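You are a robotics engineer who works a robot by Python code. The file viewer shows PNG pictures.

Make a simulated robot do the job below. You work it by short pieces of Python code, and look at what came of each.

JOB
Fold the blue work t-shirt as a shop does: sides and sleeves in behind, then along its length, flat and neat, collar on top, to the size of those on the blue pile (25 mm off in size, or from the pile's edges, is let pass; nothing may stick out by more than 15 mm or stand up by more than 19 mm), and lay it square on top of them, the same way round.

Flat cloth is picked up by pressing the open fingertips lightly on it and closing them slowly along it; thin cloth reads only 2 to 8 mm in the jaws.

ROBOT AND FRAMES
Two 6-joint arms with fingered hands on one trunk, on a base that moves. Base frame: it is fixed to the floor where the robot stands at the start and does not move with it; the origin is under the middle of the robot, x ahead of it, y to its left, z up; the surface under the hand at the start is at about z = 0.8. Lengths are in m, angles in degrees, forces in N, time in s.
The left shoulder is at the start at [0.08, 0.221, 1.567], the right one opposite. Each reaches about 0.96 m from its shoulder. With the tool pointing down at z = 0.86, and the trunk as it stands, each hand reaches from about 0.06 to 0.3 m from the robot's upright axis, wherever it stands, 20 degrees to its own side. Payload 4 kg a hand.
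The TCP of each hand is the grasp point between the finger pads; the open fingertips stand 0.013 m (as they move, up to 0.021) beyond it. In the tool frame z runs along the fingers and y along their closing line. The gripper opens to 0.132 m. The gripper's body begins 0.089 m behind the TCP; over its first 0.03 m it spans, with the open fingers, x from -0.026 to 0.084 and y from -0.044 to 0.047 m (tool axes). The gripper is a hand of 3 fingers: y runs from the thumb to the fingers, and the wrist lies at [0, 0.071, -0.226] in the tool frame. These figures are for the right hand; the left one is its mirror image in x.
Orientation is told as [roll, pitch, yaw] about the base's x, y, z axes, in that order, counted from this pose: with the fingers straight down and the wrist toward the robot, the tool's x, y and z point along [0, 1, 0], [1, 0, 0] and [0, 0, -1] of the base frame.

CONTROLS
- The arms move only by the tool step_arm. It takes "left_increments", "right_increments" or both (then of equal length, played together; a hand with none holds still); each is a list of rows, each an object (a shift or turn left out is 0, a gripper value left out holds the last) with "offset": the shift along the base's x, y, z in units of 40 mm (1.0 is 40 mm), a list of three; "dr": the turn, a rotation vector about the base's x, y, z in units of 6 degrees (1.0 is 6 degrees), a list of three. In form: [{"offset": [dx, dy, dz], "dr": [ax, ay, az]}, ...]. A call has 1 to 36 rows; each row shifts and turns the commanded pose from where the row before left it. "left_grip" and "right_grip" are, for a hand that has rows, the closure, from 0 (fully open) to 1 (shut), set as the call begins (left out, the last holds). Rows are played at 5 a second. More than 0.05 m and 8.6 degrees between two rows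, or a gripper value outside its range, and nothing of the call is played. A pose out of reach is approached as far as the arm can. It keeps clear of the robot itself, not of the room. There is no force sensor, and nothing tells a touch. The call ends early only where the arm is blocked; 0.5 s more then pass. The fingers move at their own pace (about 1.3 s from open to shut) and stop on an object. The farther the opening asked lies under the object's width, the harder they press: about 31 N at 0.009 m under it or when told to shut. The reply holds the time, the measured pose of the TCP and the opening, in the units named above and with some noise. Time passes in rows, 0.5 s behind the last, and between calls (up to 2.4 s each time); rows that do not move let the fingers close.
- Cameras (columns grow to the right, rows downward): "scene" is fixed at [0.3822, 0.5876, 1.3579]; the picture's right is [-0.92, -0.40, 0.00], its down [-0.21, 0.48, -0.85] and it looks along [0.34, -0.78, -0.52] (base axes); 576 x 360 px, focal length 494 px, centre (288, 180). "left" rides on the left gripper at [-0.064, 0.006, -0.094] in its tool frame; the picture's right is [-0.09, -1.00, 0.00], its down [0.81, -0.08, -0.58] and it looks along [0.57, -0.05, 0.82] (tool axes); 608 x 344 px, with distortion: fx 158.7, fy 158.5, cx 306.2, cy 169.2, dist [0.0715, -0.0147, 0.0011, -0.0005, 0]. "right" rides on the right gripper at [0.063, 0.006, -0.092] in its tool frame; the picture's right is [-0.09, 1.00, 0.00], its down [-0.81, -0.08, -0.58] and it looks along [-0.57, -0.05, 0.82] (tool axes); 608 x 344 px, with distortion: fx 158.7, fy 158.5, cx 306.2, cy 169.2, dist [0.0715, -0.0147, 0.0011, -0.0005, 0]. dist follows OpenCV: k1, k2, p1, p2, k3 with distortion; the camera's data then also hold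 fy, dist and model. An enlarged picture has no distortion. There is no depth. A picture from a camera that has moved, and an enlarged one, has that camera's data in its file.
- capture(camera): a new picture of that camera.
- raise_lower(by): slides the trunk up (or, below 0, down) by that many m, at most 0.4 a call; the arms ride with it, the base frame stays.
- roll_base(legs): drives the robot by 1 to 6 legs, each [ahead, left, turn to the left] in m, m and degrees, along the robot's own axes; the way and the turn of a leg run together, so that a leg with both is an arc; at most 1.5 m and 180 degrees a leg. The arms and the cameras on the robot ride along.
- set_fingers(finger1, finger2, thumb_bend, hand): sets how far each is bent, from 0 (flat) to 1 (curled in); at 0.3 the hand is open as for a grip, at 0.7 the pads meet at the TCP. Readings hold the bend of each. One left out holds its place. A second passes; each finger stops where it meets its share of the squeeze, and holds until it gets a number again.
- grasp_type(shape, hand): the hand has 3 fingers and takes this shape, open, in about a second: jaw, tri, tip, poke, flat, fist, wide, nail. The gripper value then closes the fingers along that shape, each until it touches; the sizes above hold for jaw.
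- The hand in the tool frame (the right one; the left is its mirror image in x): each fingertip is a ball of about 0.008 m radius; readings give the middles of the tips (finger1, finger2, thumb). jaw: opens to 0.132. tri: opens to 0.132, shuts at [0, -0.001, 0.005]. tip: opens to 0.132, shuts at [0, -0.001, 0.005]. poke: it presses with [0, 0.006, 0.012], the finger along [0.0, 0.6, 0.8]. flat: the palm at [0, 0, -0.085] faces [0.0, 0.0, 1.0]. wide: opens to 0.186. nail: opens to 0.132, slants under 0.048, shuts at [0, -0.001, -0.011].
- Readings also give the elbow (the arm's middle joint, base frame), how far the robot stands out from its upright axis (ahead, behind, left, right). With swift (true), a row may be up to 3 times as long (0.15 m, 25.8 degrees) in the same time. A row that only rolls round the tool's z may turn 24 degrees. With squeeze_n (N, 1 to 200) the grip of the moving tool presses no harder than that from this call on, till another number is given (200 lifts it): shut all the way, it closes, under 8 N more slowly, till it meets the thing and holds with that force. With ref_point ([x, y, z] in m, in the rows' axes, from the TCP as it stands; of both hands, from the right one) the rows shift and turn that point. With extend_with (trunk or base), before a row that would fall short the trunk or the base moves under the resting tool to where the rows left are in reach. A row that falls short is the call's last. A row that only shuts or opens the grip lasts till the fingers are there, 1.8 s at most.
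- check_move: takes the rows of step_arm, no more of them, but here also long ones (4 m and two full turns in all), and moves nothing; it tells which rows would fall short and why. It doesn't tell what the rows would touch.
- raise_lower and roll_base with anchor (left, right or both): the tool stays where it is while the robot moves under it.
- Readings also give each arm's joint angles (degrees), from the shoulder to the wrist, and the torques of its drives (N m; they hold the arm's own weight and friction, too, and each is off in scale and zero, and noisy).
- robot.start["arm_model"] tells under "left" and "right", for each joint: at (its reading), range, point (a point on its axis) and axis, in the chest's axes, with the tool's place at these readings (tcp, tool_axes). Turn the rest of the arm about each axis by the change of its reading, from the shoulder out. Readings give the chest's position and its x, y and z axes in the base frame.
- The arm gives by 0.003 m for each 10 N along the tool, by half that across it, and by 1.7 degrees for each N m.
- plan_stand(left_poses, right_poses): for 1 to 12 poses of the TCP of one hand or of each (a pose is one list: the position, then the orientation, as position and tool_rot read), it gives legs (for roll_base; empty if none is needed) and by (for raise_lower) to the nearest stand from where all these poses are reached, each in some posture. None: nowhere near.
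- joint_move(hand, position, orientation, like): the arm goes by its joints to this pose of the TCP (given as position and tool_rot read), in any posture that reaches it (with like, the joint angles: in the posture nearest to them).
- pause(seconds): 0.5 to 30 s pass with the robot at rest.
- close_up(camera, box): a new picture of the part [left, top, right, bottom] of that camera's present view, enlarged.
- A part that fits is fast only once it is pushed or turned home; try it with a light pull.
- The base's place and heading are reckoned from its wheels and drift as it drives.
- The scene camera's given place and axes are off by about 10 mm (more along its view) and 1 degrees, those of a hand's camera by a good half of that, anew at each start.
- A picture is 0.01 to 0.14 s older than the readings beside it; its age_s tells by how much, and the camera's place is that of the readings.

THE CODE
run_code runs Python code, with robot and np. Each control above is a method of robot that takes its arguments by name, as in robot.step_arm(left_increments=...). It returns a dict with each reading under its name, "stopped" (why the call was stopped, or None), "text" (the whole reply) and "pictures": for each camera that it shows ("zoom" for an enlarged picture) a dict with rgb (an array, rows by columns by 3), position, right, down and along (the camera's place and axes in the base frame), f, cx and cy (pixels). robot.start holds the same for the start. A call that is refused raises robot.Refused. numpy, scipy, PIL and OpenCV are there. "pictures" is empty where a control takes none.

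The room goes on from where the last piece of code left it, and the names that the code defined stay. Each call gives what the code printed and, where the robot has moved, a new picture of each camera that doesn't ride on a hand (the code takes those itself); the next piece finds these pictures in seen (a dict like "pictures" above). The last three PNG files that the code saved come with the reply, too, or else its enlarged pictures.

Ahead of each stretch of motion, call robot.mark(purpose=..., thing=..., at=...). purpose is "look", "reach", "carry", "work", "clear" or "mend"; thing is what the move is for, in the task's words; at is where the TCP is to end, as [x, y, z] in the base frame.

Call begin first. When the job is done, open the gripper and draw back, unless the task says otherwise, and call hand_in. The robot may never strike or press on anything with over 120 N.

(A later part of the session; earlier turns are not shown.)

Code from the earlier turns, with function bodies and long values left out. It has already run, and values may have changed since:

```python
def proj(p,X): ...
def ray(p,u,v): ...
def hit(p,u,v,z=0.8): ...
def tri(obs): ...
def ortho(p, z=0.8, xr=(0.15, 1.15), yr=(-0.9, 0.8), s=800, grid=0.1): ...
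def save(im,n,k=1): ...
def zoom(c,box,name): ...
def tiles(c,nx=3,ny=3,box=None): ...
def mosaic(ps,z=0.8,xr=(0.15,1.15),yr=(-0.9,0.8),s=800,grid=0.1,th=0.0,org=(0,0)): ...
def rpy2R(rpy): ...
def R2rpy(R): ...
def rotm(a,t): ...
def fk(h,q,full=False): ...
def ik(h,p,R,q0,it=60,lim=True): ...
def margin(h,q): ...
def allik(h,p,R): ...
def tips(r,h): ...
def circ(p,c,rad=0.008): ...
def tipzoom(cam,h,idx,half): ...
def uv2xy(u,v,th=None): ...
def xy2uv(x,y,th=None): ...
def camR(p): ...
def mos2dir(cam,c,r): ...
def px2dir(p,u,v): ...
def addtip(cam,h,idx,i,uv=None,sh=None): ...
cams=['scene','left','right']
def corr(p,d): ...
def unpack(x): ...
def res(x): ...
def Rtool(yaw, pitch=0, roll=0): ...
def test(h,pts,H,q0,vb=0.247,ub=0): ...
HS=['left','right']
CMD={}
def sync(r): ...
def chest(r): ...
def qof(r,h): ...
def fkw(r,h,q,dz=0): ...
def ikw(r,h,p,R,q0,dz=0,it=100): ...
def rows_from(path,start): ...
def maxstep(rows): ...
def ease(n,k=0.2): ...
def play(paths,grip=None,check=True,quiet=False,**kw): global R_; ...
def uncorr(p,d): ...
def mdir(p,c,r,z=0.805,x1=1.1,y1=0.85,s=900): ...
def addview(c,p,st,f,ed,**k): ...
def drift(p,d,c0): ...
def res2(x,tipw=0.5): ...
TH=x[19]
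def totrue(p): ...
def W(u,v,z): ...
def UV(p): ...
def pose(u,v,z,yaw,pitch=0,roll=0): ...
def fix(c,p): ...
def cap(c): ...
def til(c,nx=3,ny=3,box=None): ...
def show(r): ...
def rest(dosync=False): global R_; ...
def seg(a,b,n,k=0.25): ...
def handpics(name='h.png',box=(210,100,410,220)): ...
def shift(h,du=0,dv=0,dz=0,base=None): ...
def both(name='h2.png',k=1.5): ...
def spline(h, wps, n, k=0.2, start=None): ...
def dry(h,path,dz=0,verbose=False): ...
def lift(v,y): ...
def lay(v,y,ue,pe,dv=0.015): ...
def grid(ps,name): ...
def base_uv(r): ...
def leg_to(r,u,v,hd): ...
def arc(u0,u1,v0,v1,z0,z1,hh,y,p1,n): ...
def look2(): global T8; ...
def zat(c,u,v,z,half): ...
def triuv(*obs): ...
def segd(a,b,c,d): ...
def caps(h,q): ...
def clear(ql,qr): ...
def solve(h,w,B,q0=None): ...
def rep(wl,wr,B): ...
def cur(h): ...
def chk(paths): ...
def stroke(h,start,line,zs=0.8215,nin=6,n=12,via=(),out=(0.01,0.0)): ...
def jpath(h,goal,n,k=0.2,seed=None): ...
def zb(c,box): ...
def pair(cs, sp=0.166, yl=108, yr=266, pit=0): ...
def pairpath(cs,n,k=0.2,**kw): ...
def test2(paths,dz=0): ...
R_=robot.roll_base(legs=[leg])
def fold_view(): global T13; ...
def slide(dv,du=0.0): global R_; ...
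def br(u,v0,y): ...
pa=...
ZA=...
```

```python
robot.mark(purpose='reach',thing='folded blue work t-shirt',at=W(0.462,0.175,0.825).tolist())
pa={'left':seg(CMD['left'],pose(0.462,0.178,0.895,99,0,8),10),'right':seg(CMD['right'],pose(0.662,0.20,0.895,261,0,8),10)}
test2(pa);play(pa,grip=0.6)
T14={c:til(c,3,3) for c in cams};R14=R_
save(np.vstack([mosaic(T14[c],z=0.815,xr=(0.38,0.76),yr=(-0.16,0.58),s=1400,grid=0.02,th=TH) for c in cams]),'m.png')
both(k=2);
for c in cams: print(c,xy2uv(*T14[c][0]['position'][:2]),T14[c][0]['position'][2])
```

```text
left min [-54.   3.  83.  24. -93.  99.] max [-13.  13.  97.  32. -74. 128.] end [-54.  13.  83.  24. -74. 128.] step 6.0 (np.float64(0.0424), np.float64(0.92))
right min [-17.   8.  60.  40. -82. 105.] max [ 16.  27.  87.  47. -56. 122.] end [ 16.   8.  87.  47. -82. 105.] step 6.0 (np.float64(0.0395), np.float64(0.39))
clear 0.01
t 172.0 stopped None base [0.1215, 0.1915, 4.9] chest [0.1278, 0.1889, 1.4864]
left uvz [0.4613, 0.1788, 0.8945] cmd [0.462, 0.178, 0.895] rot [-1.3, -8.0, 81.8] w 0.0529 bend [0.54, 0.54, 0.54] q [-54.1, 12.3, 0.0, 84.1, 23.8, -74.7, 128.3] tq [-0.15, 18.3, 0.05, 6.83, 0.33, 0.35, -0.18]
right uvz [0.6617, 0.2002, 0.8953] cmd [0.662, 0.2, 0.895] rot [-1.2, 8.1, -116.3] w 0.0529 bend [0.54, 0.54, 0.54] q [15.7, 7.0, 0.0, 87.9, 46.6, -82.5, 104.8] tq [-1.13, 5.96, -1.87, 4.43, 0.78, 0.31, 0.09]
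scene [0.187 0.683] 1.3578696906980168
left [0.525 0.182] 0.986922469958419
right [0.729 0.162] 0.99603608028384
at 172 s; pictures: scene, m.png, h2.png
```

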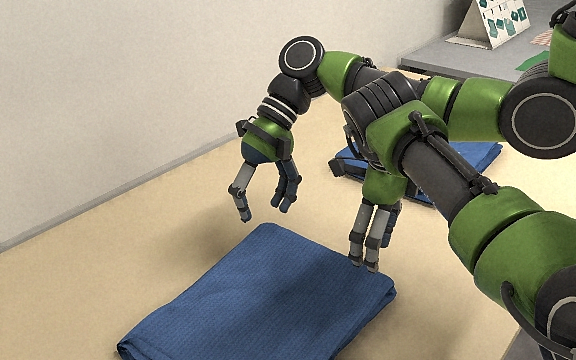

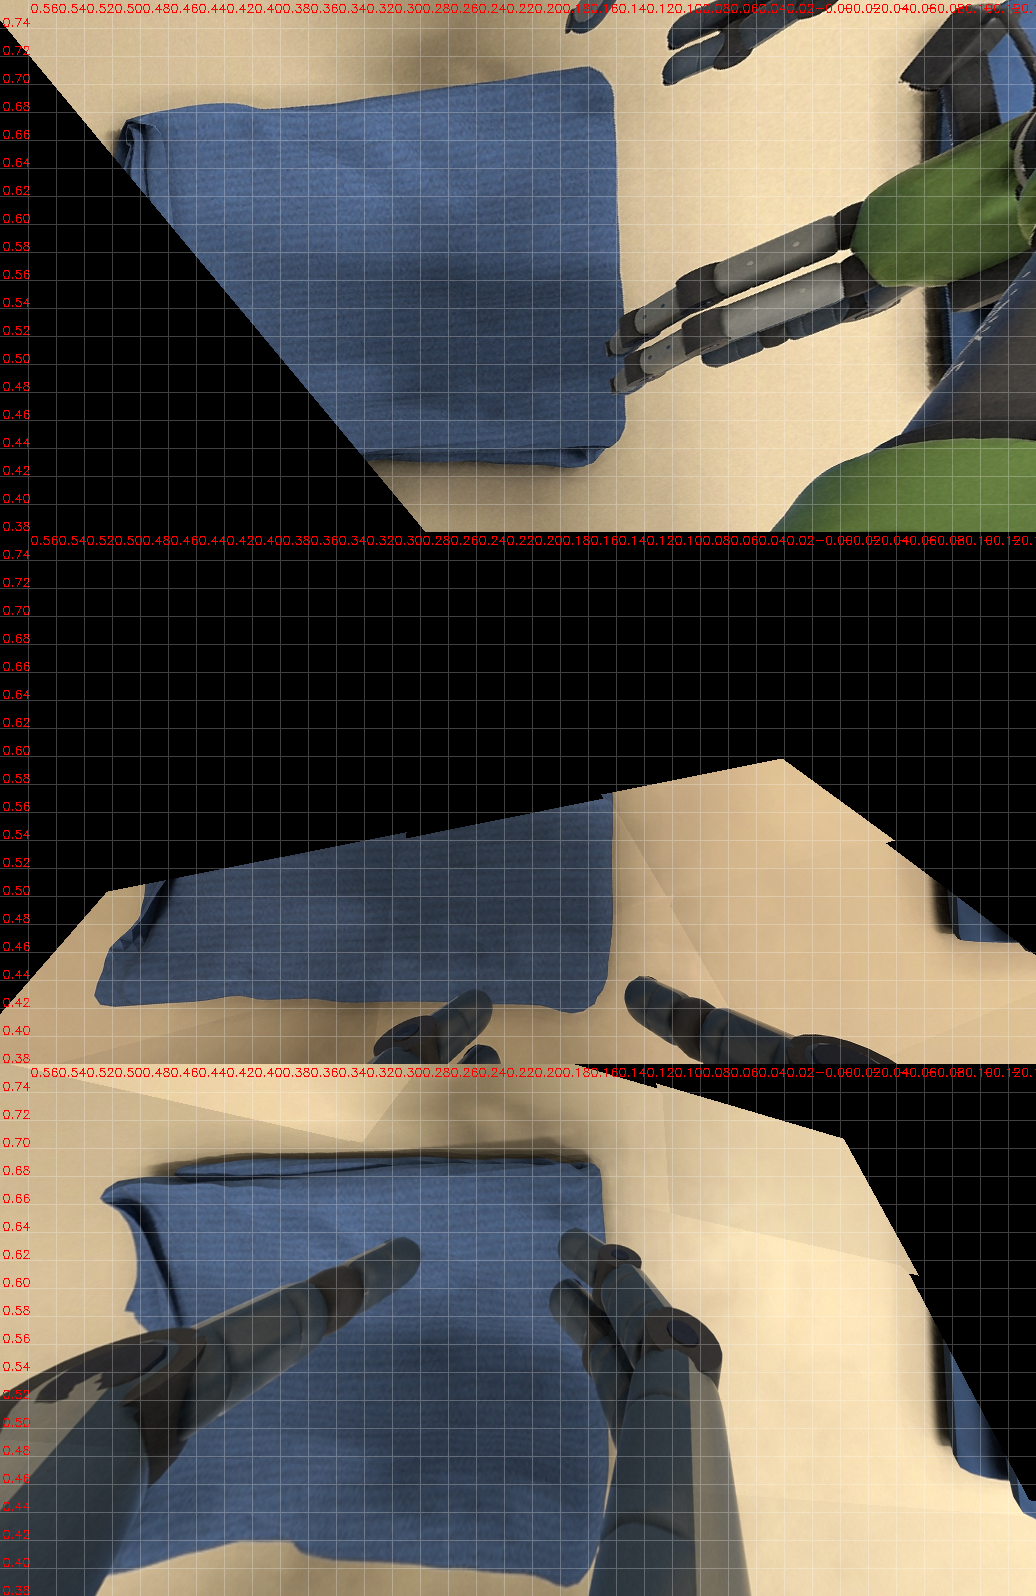

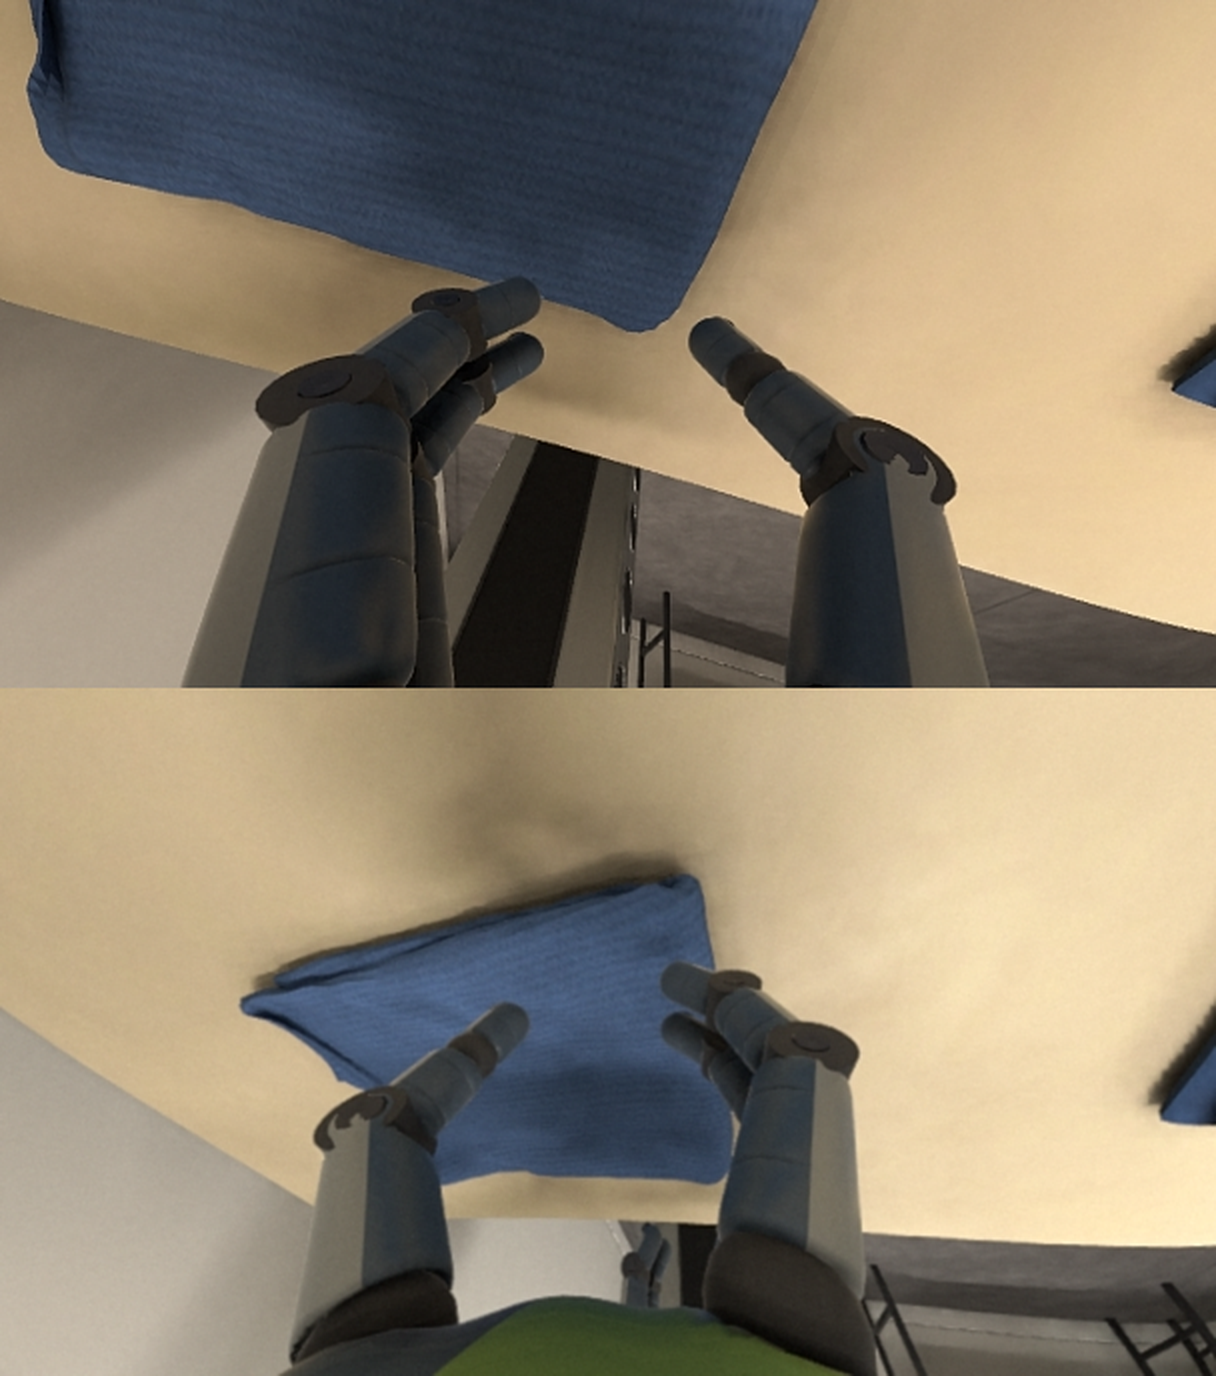

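```python
z0=zb('scene',[90,290,190,360])
pa={'left':spline('left',[(0.462,0.178,0.895,99,0,8),(0.461,0.183,0.848,98,0,6)],3,0)+spline('left',[(0.461,0.183,0.848,98,0,6),(0.461,0.177,0.832,98,0,6),(0.461,0.175,0.8175,98,0,6)],8,0),
    'right':spline('right',[(0.662,0.20,0.895,261,0,8),(0.660,0.205,0.845,262,0,6)],3,0)+spline('right',[(0.660,0.205,0.845,262,0,6),(0.660,0.198,0.835,262,0,6),(0.660,0.182,0.828,262,0,6),(0.660,0.178,0.8175,262,0,6)],8,0)}
test2(pa);play(pa,grip=0.69)
z1=zb('scene',[90,290,190,360])
grid([z0,z1,zb('left',[200,70,420,200]),zb('right',[200,70,420,200])],'z.png')
```

```text
left min [-53.  12.  68.  25. -72. 119.] max [-52.  14.  81.  29. -62. 126.] end [-53.  14.  68.  29. -62. 119.] step 2.7 (np.float64(0.0158), np.float64(0.75))
right min [ 14.   8.  72.  45. -80.  93.] max [ 17.   9.  84.  46. -76. 103.] end [ 17.   9.  72.  46. -76.  93.] step 3.2 (np.float64(0.0168), np.float64(0.75))
clear 0.011
t 174.8 stopped None base [0.1215, 0.1915, 5.0] chest [0.1251, 0.1908, 1.4867]
left uvz [0.4606, 0.1762, 0.8207] cmd [0.461, 0.175, 0.8175] rot [-1.3, -5.9, 81.1] w 0.0411 bend [0.57, 0.57, 0.58] q [-53.4, 13.5, 0.0, 69.7, 28.5, -62.2, 120.1] tq [-0.16, 14.24, 0.03, 3.54, 0.27, 0.06, -0.14]
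right uvz [0.66, 0.1802, 0.823] cmd [0.66, 0.178, 0.8175] rot [-0.6, 5.7, -115.1] w 0.04 bend [0.6, 0.6, 0.58] q [17.3, 8.6, 0.0, 74.1, 46.1, -76.1, 94.2] tq [-0.27, 2.75, -1.91, 1.03, -1.23, 0.76, -0.27]
at 175 s; pictures: scene, z.png
```

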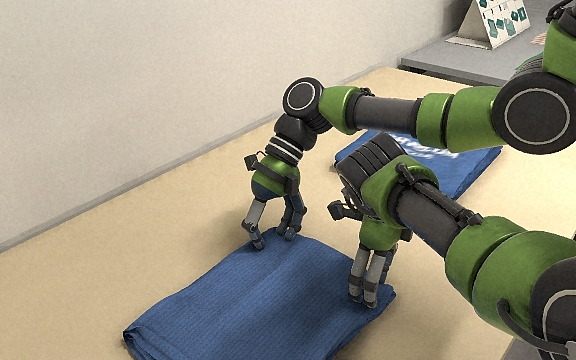

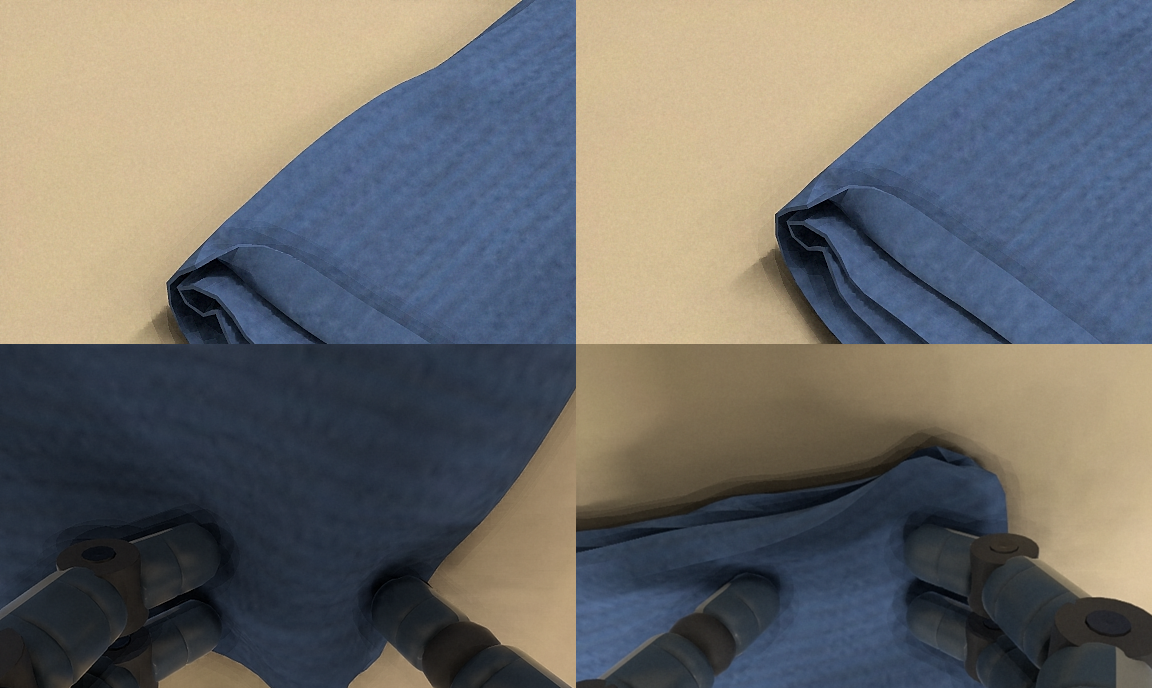

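```python
T15={c:til(c,3,3) for c in ['scene','right']}
save(np.vstack([mosaic(T15[c],z=0.808,xr=(0.56,0.76),yr=(0.08,0.58),s=2200,grid=0.02,th=TH) for c in ['scene','right']]+[mosaic(T14['right'],z=0.808,xr=(0.56,0.76),yr=(0.08,0.58),s=2200,grid=0.02,th=TH)]),'m.png')
both(k=2);
```

```text
at 175 s; pictures: m.png, h2.png
```

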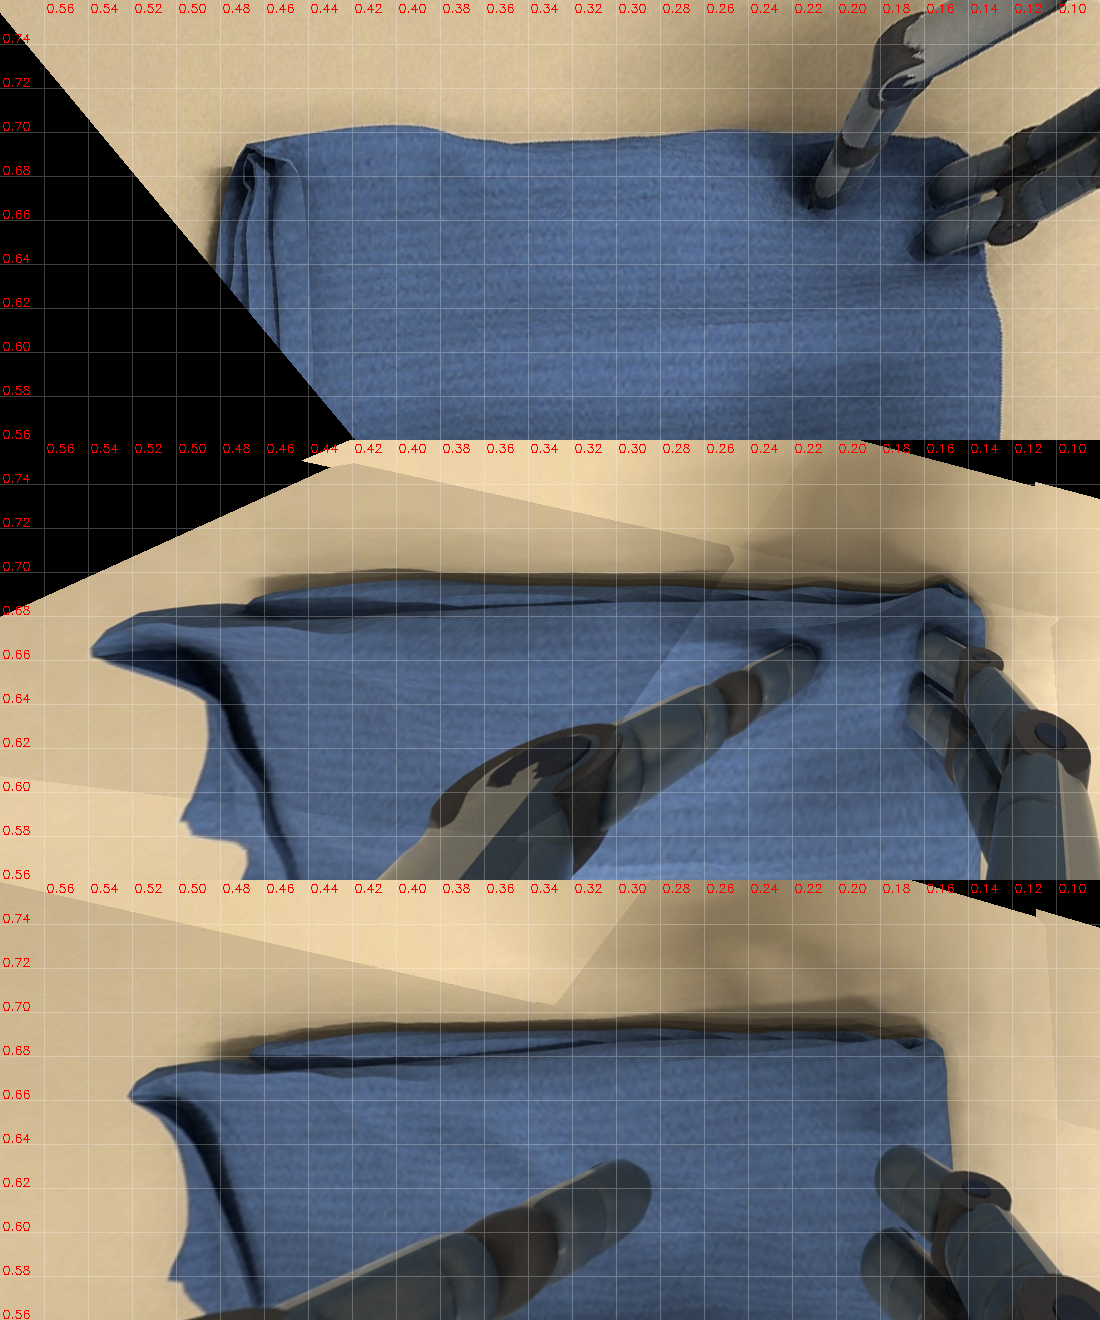

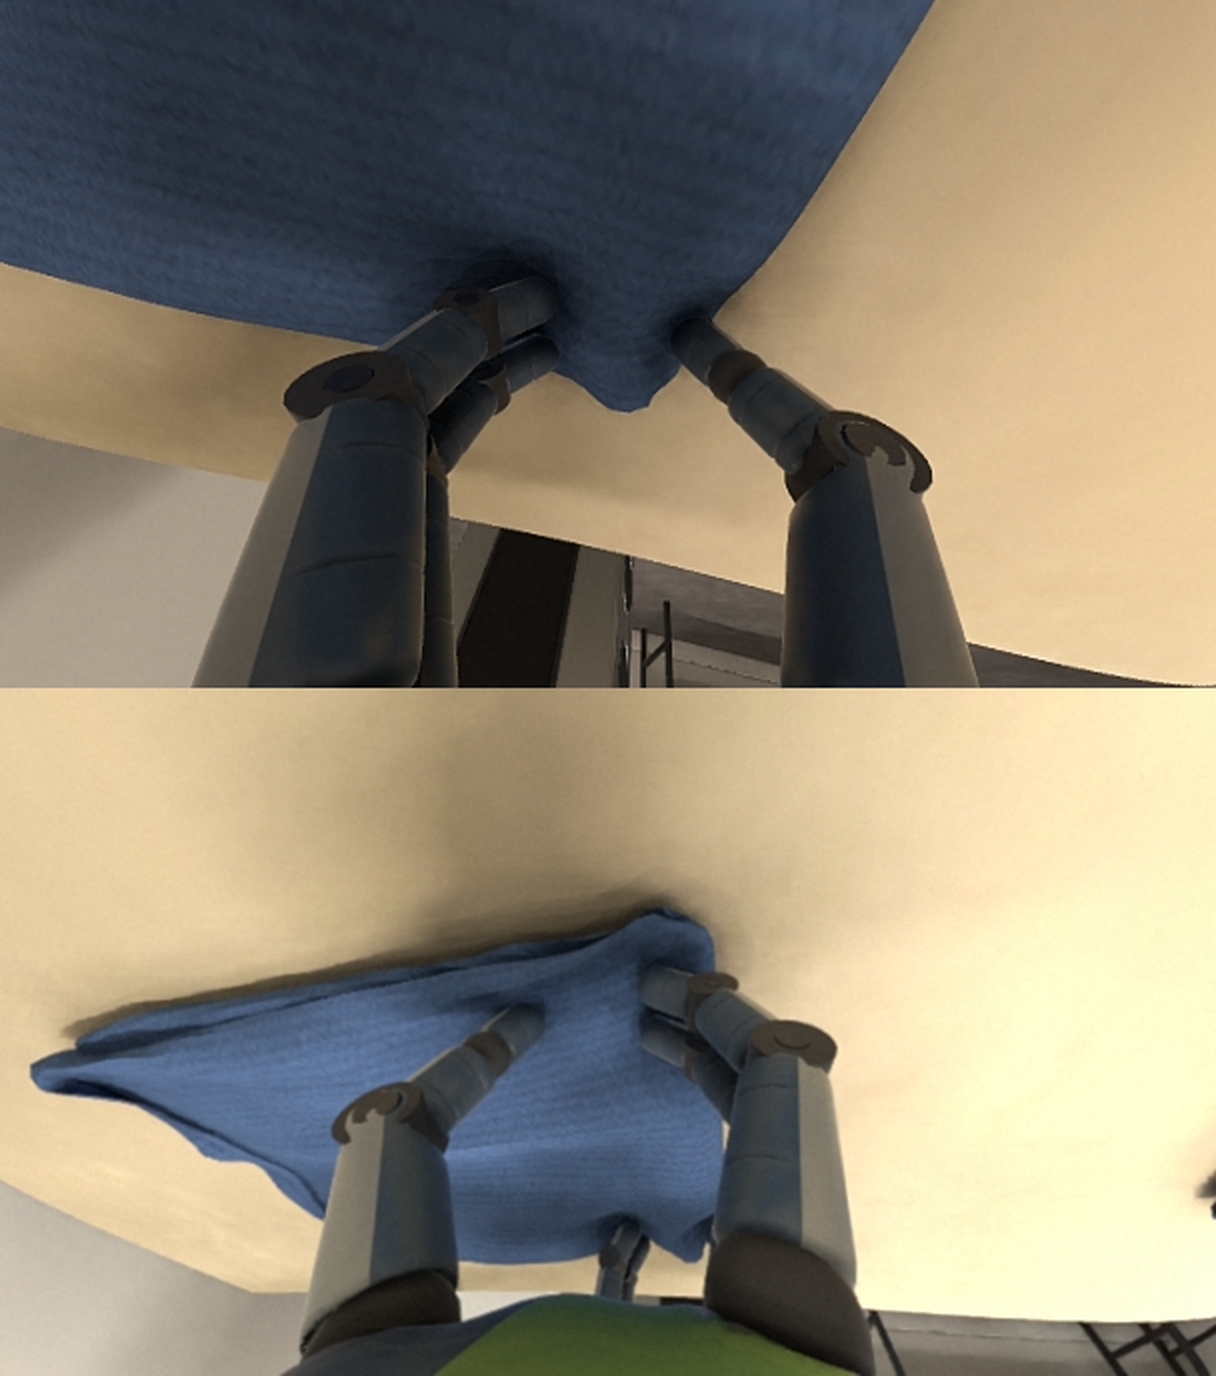

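```python
pa={'left':[shift('left',dv=-0.002,dz=0.0025),shift('left',dv=-0.0045,dz=0.0025),shift('left',dv=-0.0045,dz=0.001)],
    'right':[shift('right',dv=-0.003,dz=0.005),shift('right',dv=-0.0075,dz=0.004),shift('right',dv=-0.0075,dz=0.0015)]}
play(pa,grip={'left':0.615,'right':0.57},check=False)
grid([zb('left',[220,100,400,220]),zb('right',[220,85,400,205]),zb('scene',[230,205,326,265]),zb('scene',[330,260,426,320])],'z.png')
```

```text
t 176.4 stopped None base [0.1215, 0.1914, 4.9] chest [0.1258, 0.1894, 1.4864]
left uvz [0.4599, 0.1714, 0.8192] cmd [0.461, 0.1705, 0.8185] rot [-1.1, -6.2, 81.1] w 0.0335 bend [0.63, 0.64, 0.6] q [-54.0, 13.9, 0.0, 69.0, 28.2, -62.0, 120.6] tq [0.04, 17.61, -0.05, 5.7, 0.75, 0.23, -0.23]
right uvz [0.6609, 0.1703, 0.824] cmd [0.66, 0.1705, 0.819] rot [-0.5, 5.2, -115.2] w 0.0499 bend [0.54, 0.53, 0.56] q [18.2, 8.4, 0.0, 74.8, 45.5, -77.0, 94.0] tq [-1.74, 2.92, -1.9, 1.2, 0.58, 0.37, -0.11]
at 177 s; pictures: scene, z.png
```

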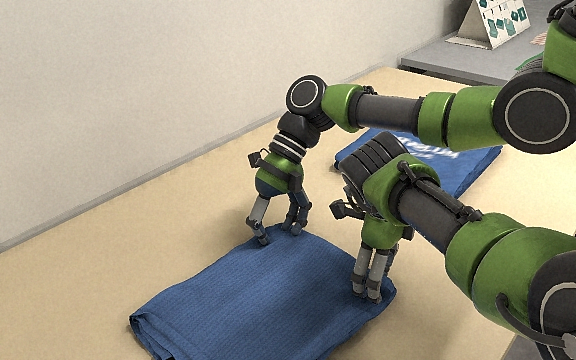

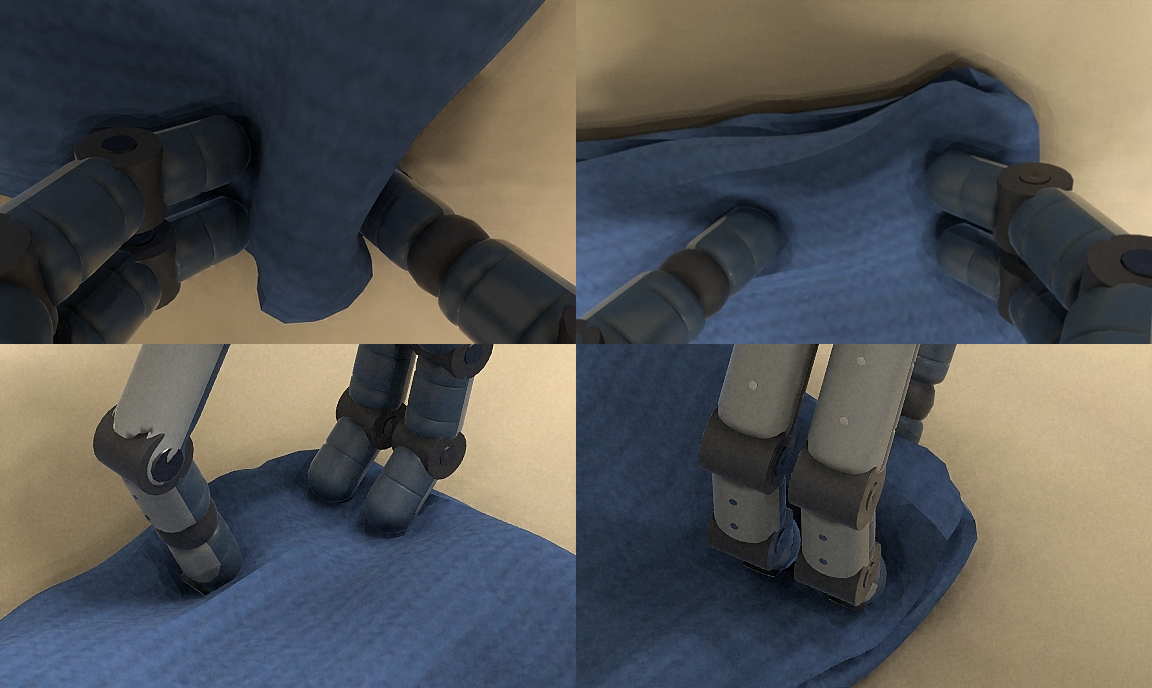

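```python
robot.mark(purpose='mend',thing='folded blue work t-shirt',at=W(0.66,0.155,0.82).tolist())
pa={'right':spline('right',[(0.660,0.1705,0.819,262,0,6),(0.660,0.170,0.845,262,0,6),(0.660,0.162,0.856,262,0,7),(0.660,0.154,0.848,262,0,8)],6,0)}
play(pa,grip={'right':0.61})
T15={c:til(c,2,2,(150,20,480,250)) for c in ['right']}
save(mosaic(T15['right'],z=0.815,xr=(0.56,0.74),yr=(0.06,0.30),s=3000,grid=0.02,th=TH),'m.png')
print([np.round(UV(t),4).tolist() for t in tips(R_,'right')])
```

```text
t 178.6 stopped None base [0.1215, 0.1915, 4.9] chest [0.1273, 0.1889, 1.4864]
left uvz [0.4606, 0.171, 0.8201] cmd [0.461, 0.1705, 0.8185] rot [-1.1, -6.2, 81.1] w 0.0277 bend [0.63, 0.63, 0.61] q [-54.0, 13.8, 0.0, 69.3, 28.1, -62.1, 120.9] tq [0.19, 16.44, -0.07, 5.18, 0.21, 0.29, -0.25]
right uvz [0.6598, 0.1542, 0.8485] cmd [0.66, 0.154, 0.848] rot [-1.2, 8.0, -115.1] w 0.0511 bend [0.54, 0.54, 0.55] q [21.8, 7.4, 0.0, 79.5, 48.0, -82.5, 94.1] tq [-0.89, 5.36, -1.91, 4.21, 0.87, 0.14, 0.05]
[[0.6676, 0.1196, 0.8372], [0.6431, 0.1227, 0.8391], [0.665, 0.1874, 0.8497]]
at 179 s; pictures: scene, m.png
```

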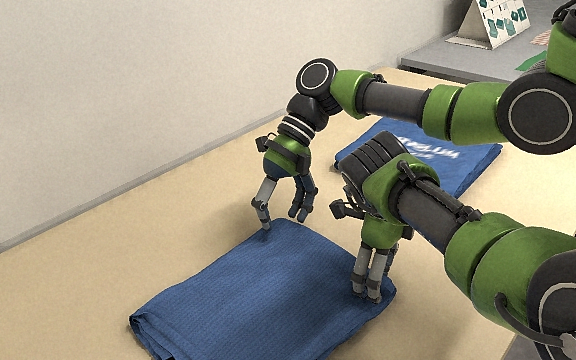

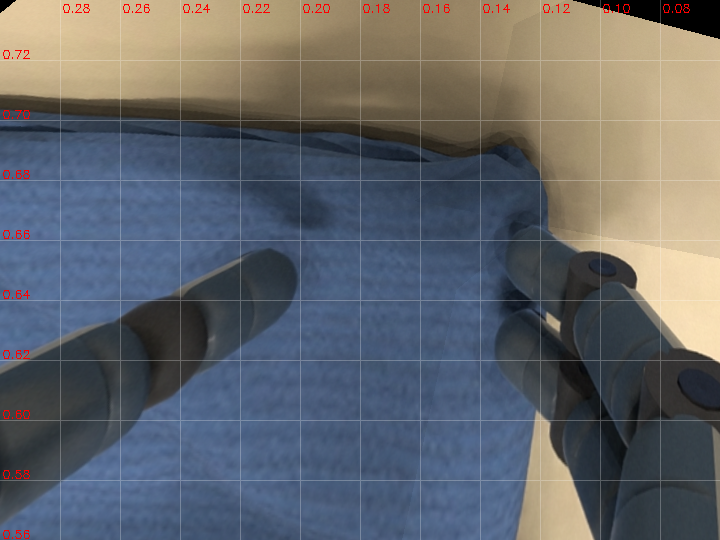

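```python
T15={c:til(c,3,3) for c in ['scene','right']}
save(np.vstack([mosaic(T15[c],z=0.812,xr=(0.38,0.76),yr=(0.06,0.58),s=1800,grid=0.02,th=TH) for c in ['scene','right']]),'m.png')
both(k=2);
```

```text
at 179 s; pictures: m.png, h2.png
```

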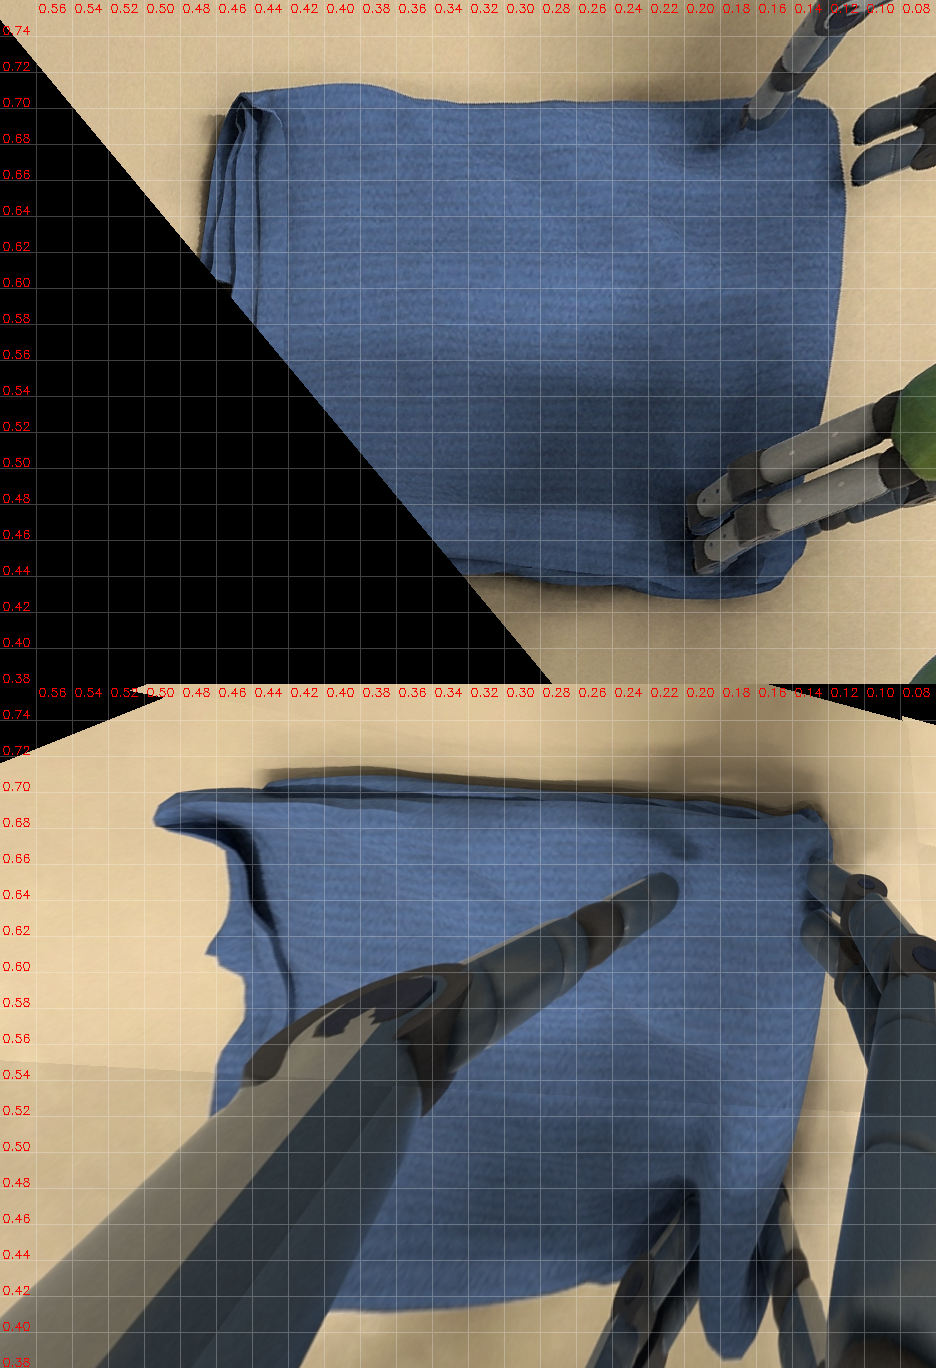

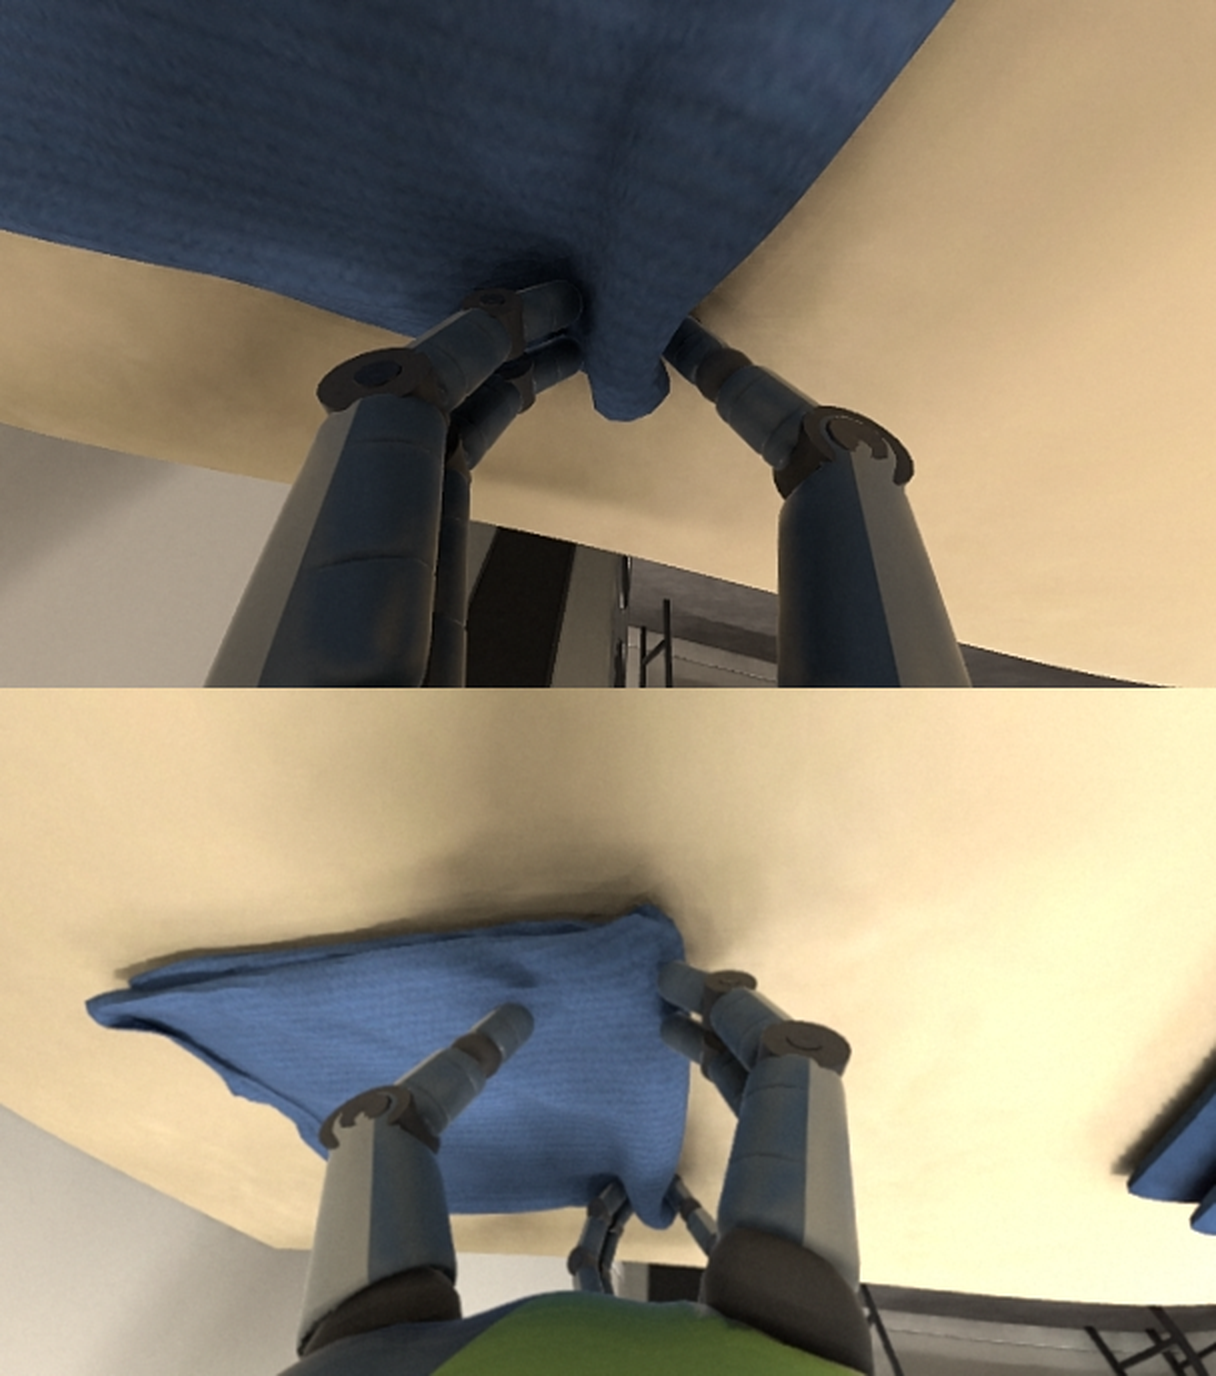

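```python
robot.mark(purpose='reach',thing='folded blue work t-shirt',at=W(0.658,0.132,0.8185).tolist())
pa={'right':spline('right',[(0.660,0.154,0.848,262,0,8),(0.659,0.140,0.853,261,0,8),(0.658,0.132,0.845,260,0,8),(0.658,0.132,0.8185,260,0,8)],8,0)}
dry('right',pa['right']);play(pa)
a=zb('right',[220,85,400,205])
pa={'left':seg(CMD['left'],pose(0.461,0.1705,0.8185,98,0,5),6,0),'right':seg(CMD['right'],pose(0.658,0.132,0.8195,260,0,5),6,0)}
play(pa,grip=1.0,check=False,squeeze_n=7)
grid([a,zb('right',[220,85,400,205]),zb('left',[220,100,400,220]),zb('scene',[230,185,430,325])],'z.png')
```

```text
right min [ 22.   7.  73.  48. -83.  90.] max [ 25.   8.  80.  48. -80.  94.] end [ 25.   8.  73.  48. -80.  90.] step 1.9 (np.float64(0.0085), np.float64(0.58))
t 180.7 stopped None base [0.1215, 0.1915, 4.9] chest [0.1266, 0.1891, 1.4865]
left uvz [0.4602, 0.171, 0.8201] cmd [0.461, 0.1705, 0.8185] rot [-1.1, -6.2, 81.1] w 0.0276 bend [0.63, 0.63, 0.61] q [-54.0, 13.8, 0.0, 69.3, 28.1, -62.1, 120.8] tq [0.33, 17.52, 0.1, 4.79, 0.39, 0.28, -0.24]
right uvz [0.6578, 0.1323, 0.8198] cmd [0.658, 0.132, 0.8185] rot [-1.3, 8.1, -117.2] w 0.0513 bend [0.55, 0.54, 0.55] q [24.8, 7.7, 0.0, 74.2, 48.7, -79.9, 89.7] tq [-1.74, 5.11, -1.95, 3.16, 0.47, 0.32, -0.04]
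t 182.5 stopped None base [0.1215, 0.1915, 4.9] chest [0.1269, 0.1894, 1.4864]
left uvz [0.4609, 0.1719, 0.8201] cmd [0.461, 0.1705, 0.8185] rot [-0.9, -5.2, 81.1] w 0.0221 bend [0.66, 0.67, 0.63] q [-53.5, 13.6, 0.0, 69.5, 29.3, -62.0, 120.0] tq [-0.56, 16.12, -0.28, 5.24, 0.73, 0.32, -0.2]
right uvz [0.6575, 0.1329, 0.8208] cmd [0.658, 0.132, 0.8195] rot [-0.9, 5.0, -117.2] w 0.0209 bend [0.67, 0.65, 0.61] q [23.2, 7.4, 0.0, 75.7, 45.4, -79.2, 92.0] tq [-1.55, 4.46, -1.9, 3.73, 0.35, 0.25, 0.06]
at 184 s; pictures: scene, z.png
```

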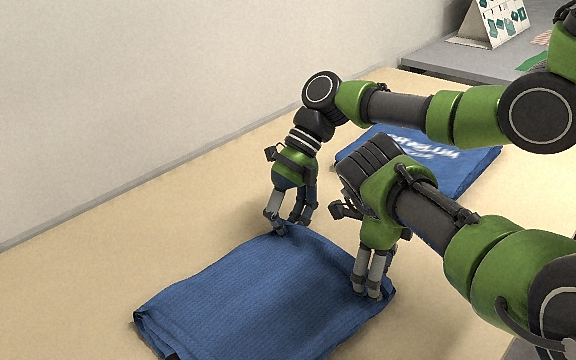

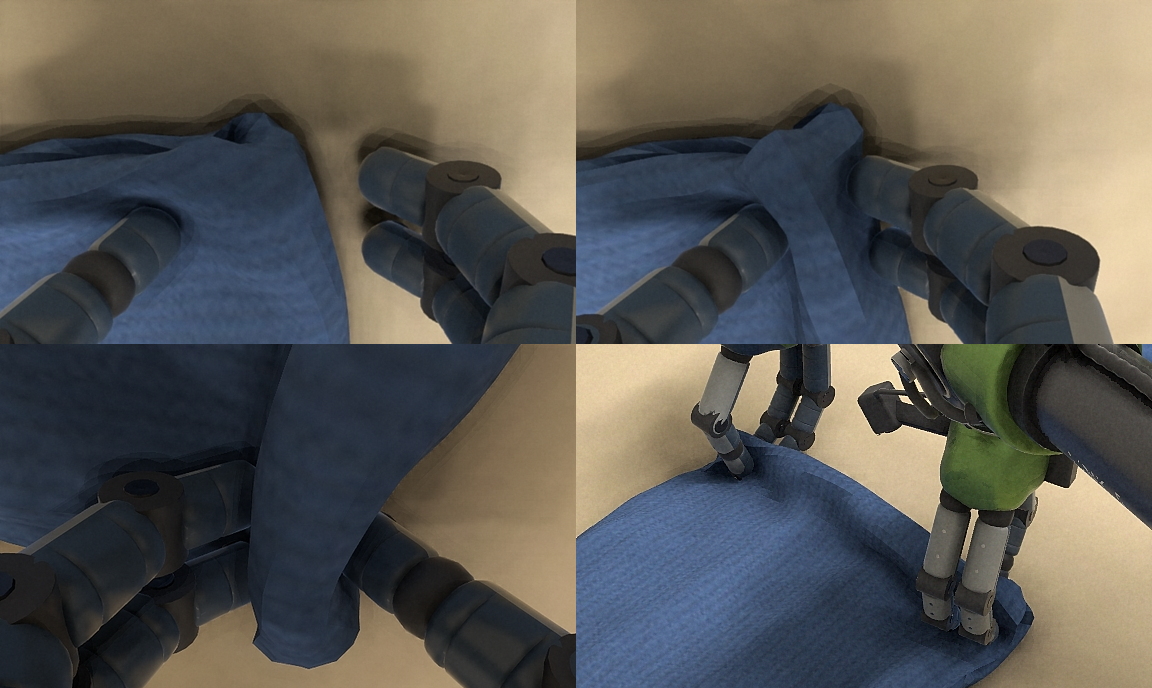

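```python
play({h:[shift(h)]*4 for h in HS},grip=1.0,check=False,squeeze_n=24)
robot.mark(purpose='carry',thing='folded blue work t-shirt',at=W(0.505,-0.13,0.87).tolist())
pa={'left':seg(CMD['left'],pose(0.460,0.185,0.90,100,0,6),6),'right':seg(CMD['right'],pose(0.660,0.165,0.90,263,0,6),6)}
play(pa)
both(k=2);zoom('scene',[130,160,450,360],'zs');
```

```text
t 185.0 stopped None base [0.1215, 0.1915, 4.9] chest [0.1267, 0.1894, 1.4864]
left uvz [0.461, 0.1719, 0.82] cmd [0.461, 0.1705, 0.8185] rot [-0.9, -5.2, 81.2] w 0.0187 bend [0.69, 0.7, 0.65] q [-53.5, 13.6, 0.0, 69.4, 29.4, -61.9, 119.9] tq [-0.61, 16.62, -0.05, 4.88, 0.81, 0.23, -0.12]
right uvz [0.6571, 0.1328, 0.8211] cmd [0.658, 0.132, 0.8195] rot [-0.9, 4.9, -117.1] w 0.0091 bend [0.73, 0.73, 0.61] q [23.1, 7.4, 0.0, 75.8, 45.3, -79.3, 92.1] tq [-1.4, 4.83, -1.92, 3.46, 0.47, 0.46, -0.02]
t 186.9 stopped None base [0.1215, 0.1915, 4.9] chest [0.1276, 0.1891, 1.4864]
left uvz [0.4592, 0.1861, 0.8996] cmd [0.46, 0.185, 0.9] rot [-0.9, -5.7, 83.1] w 0.0183 bend [0.69, 0.7, 0.65] q [-52.5, 10.6, 0.0, 86.9, 25.8, -74.7, 128.2] tq [0.3, 18.36, -0.2, 6.82, 0.49, 0.18, -0.12]
right uvz [0.6594, 0.1654, 0.9] cmd [0.66, 0.165, 0.9] rot [-0.7, 5.9, -114.1] w 0.009 bend [0.73, 0.73, 0.62] q [19.3, 6.8, 0.0, 89.5, 45.2, -87.8, 101.8] tq [-1.38, 6.02, -1.89, 4.59, 0.71, 0.33, 0.08]
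zs (360, 576, 3) {'position': array([0.382, 0.588, 1.358]), 'right': array([-0.916, -0.4  ,  0.   ]), 'down': array([-0.208,  0.475, -0.855]), 'along': array([ 0.342, -0.783, -0.519]), 'f': 890.2, 'cx': 284.4, 'cy': 36.0, 'age_s': 0.116}
at 189 s; pictures: scene, h2.png, zs.png
```

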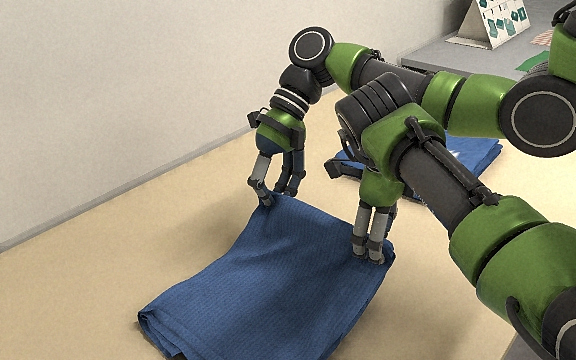

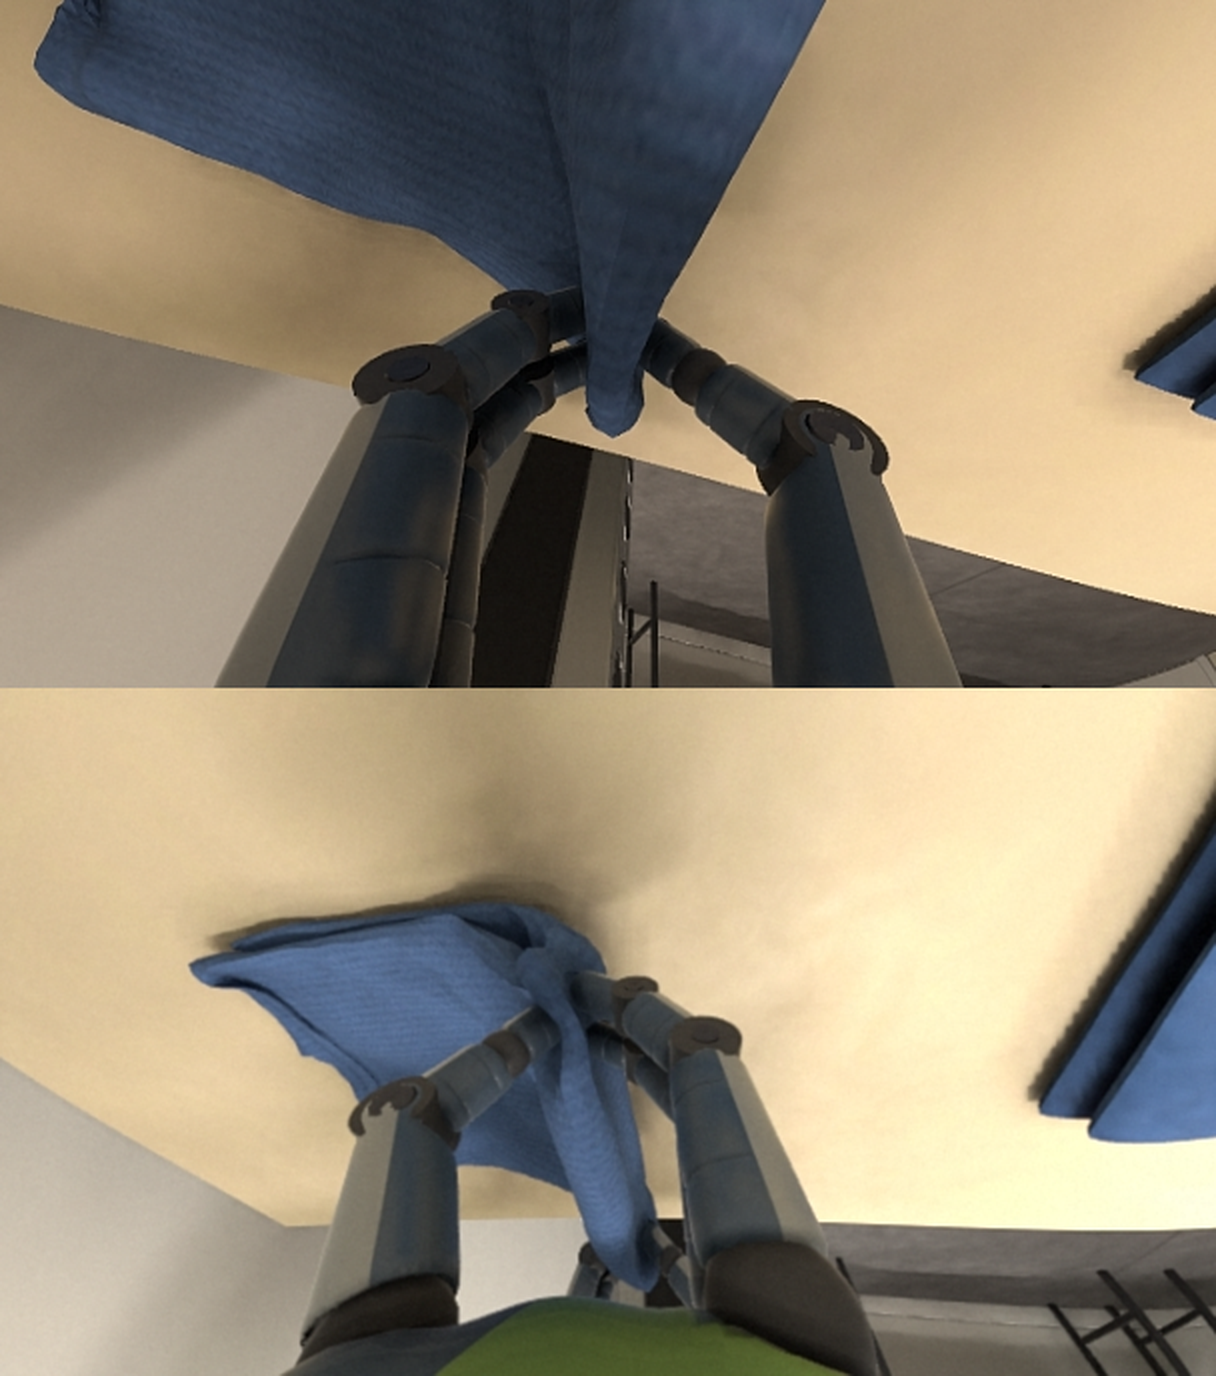

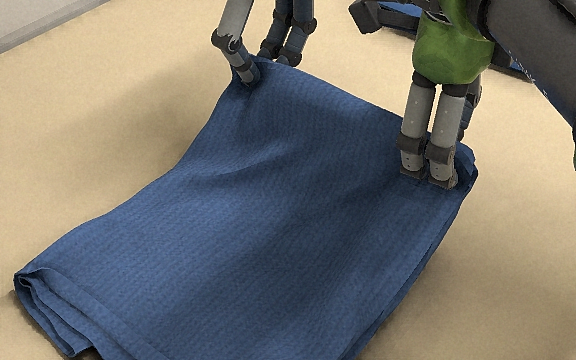

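```python
grid([zb('right',[200,85,340,175]),zb('right',[230,150,380,320]),zb('scene',[230,160,326,240]),zb('scene',[340,215,436,320])],'z.png')
for h in HS: print(h,R_[h+'_fingertips'],[np.round(UV(t),4).tolist() for t in tips(R_,h)])
```

```text
left [[-0.0118, 0.0119, 0.0033], [0.0122, 0.0101, 0.0038], [-0.0005, -0.0126, 0.0013]] [[0.4687, 0.2001, 0.8977], [0.4454, 0.1942, 0.8966], [0.4619, 0.174, 0.8971]]
right [[0.0122, 0.0, 0.0055], [-0.0123, 0.0003, 0.0041], [0.0006, -0.0198, 0.0028]] [[0.6716, 0.1645, 0.8944], [0.6472, 0.167, 0.896], [0.6625, 0.1852, 0.8992]]
at 189 s; pictures: z.png
```

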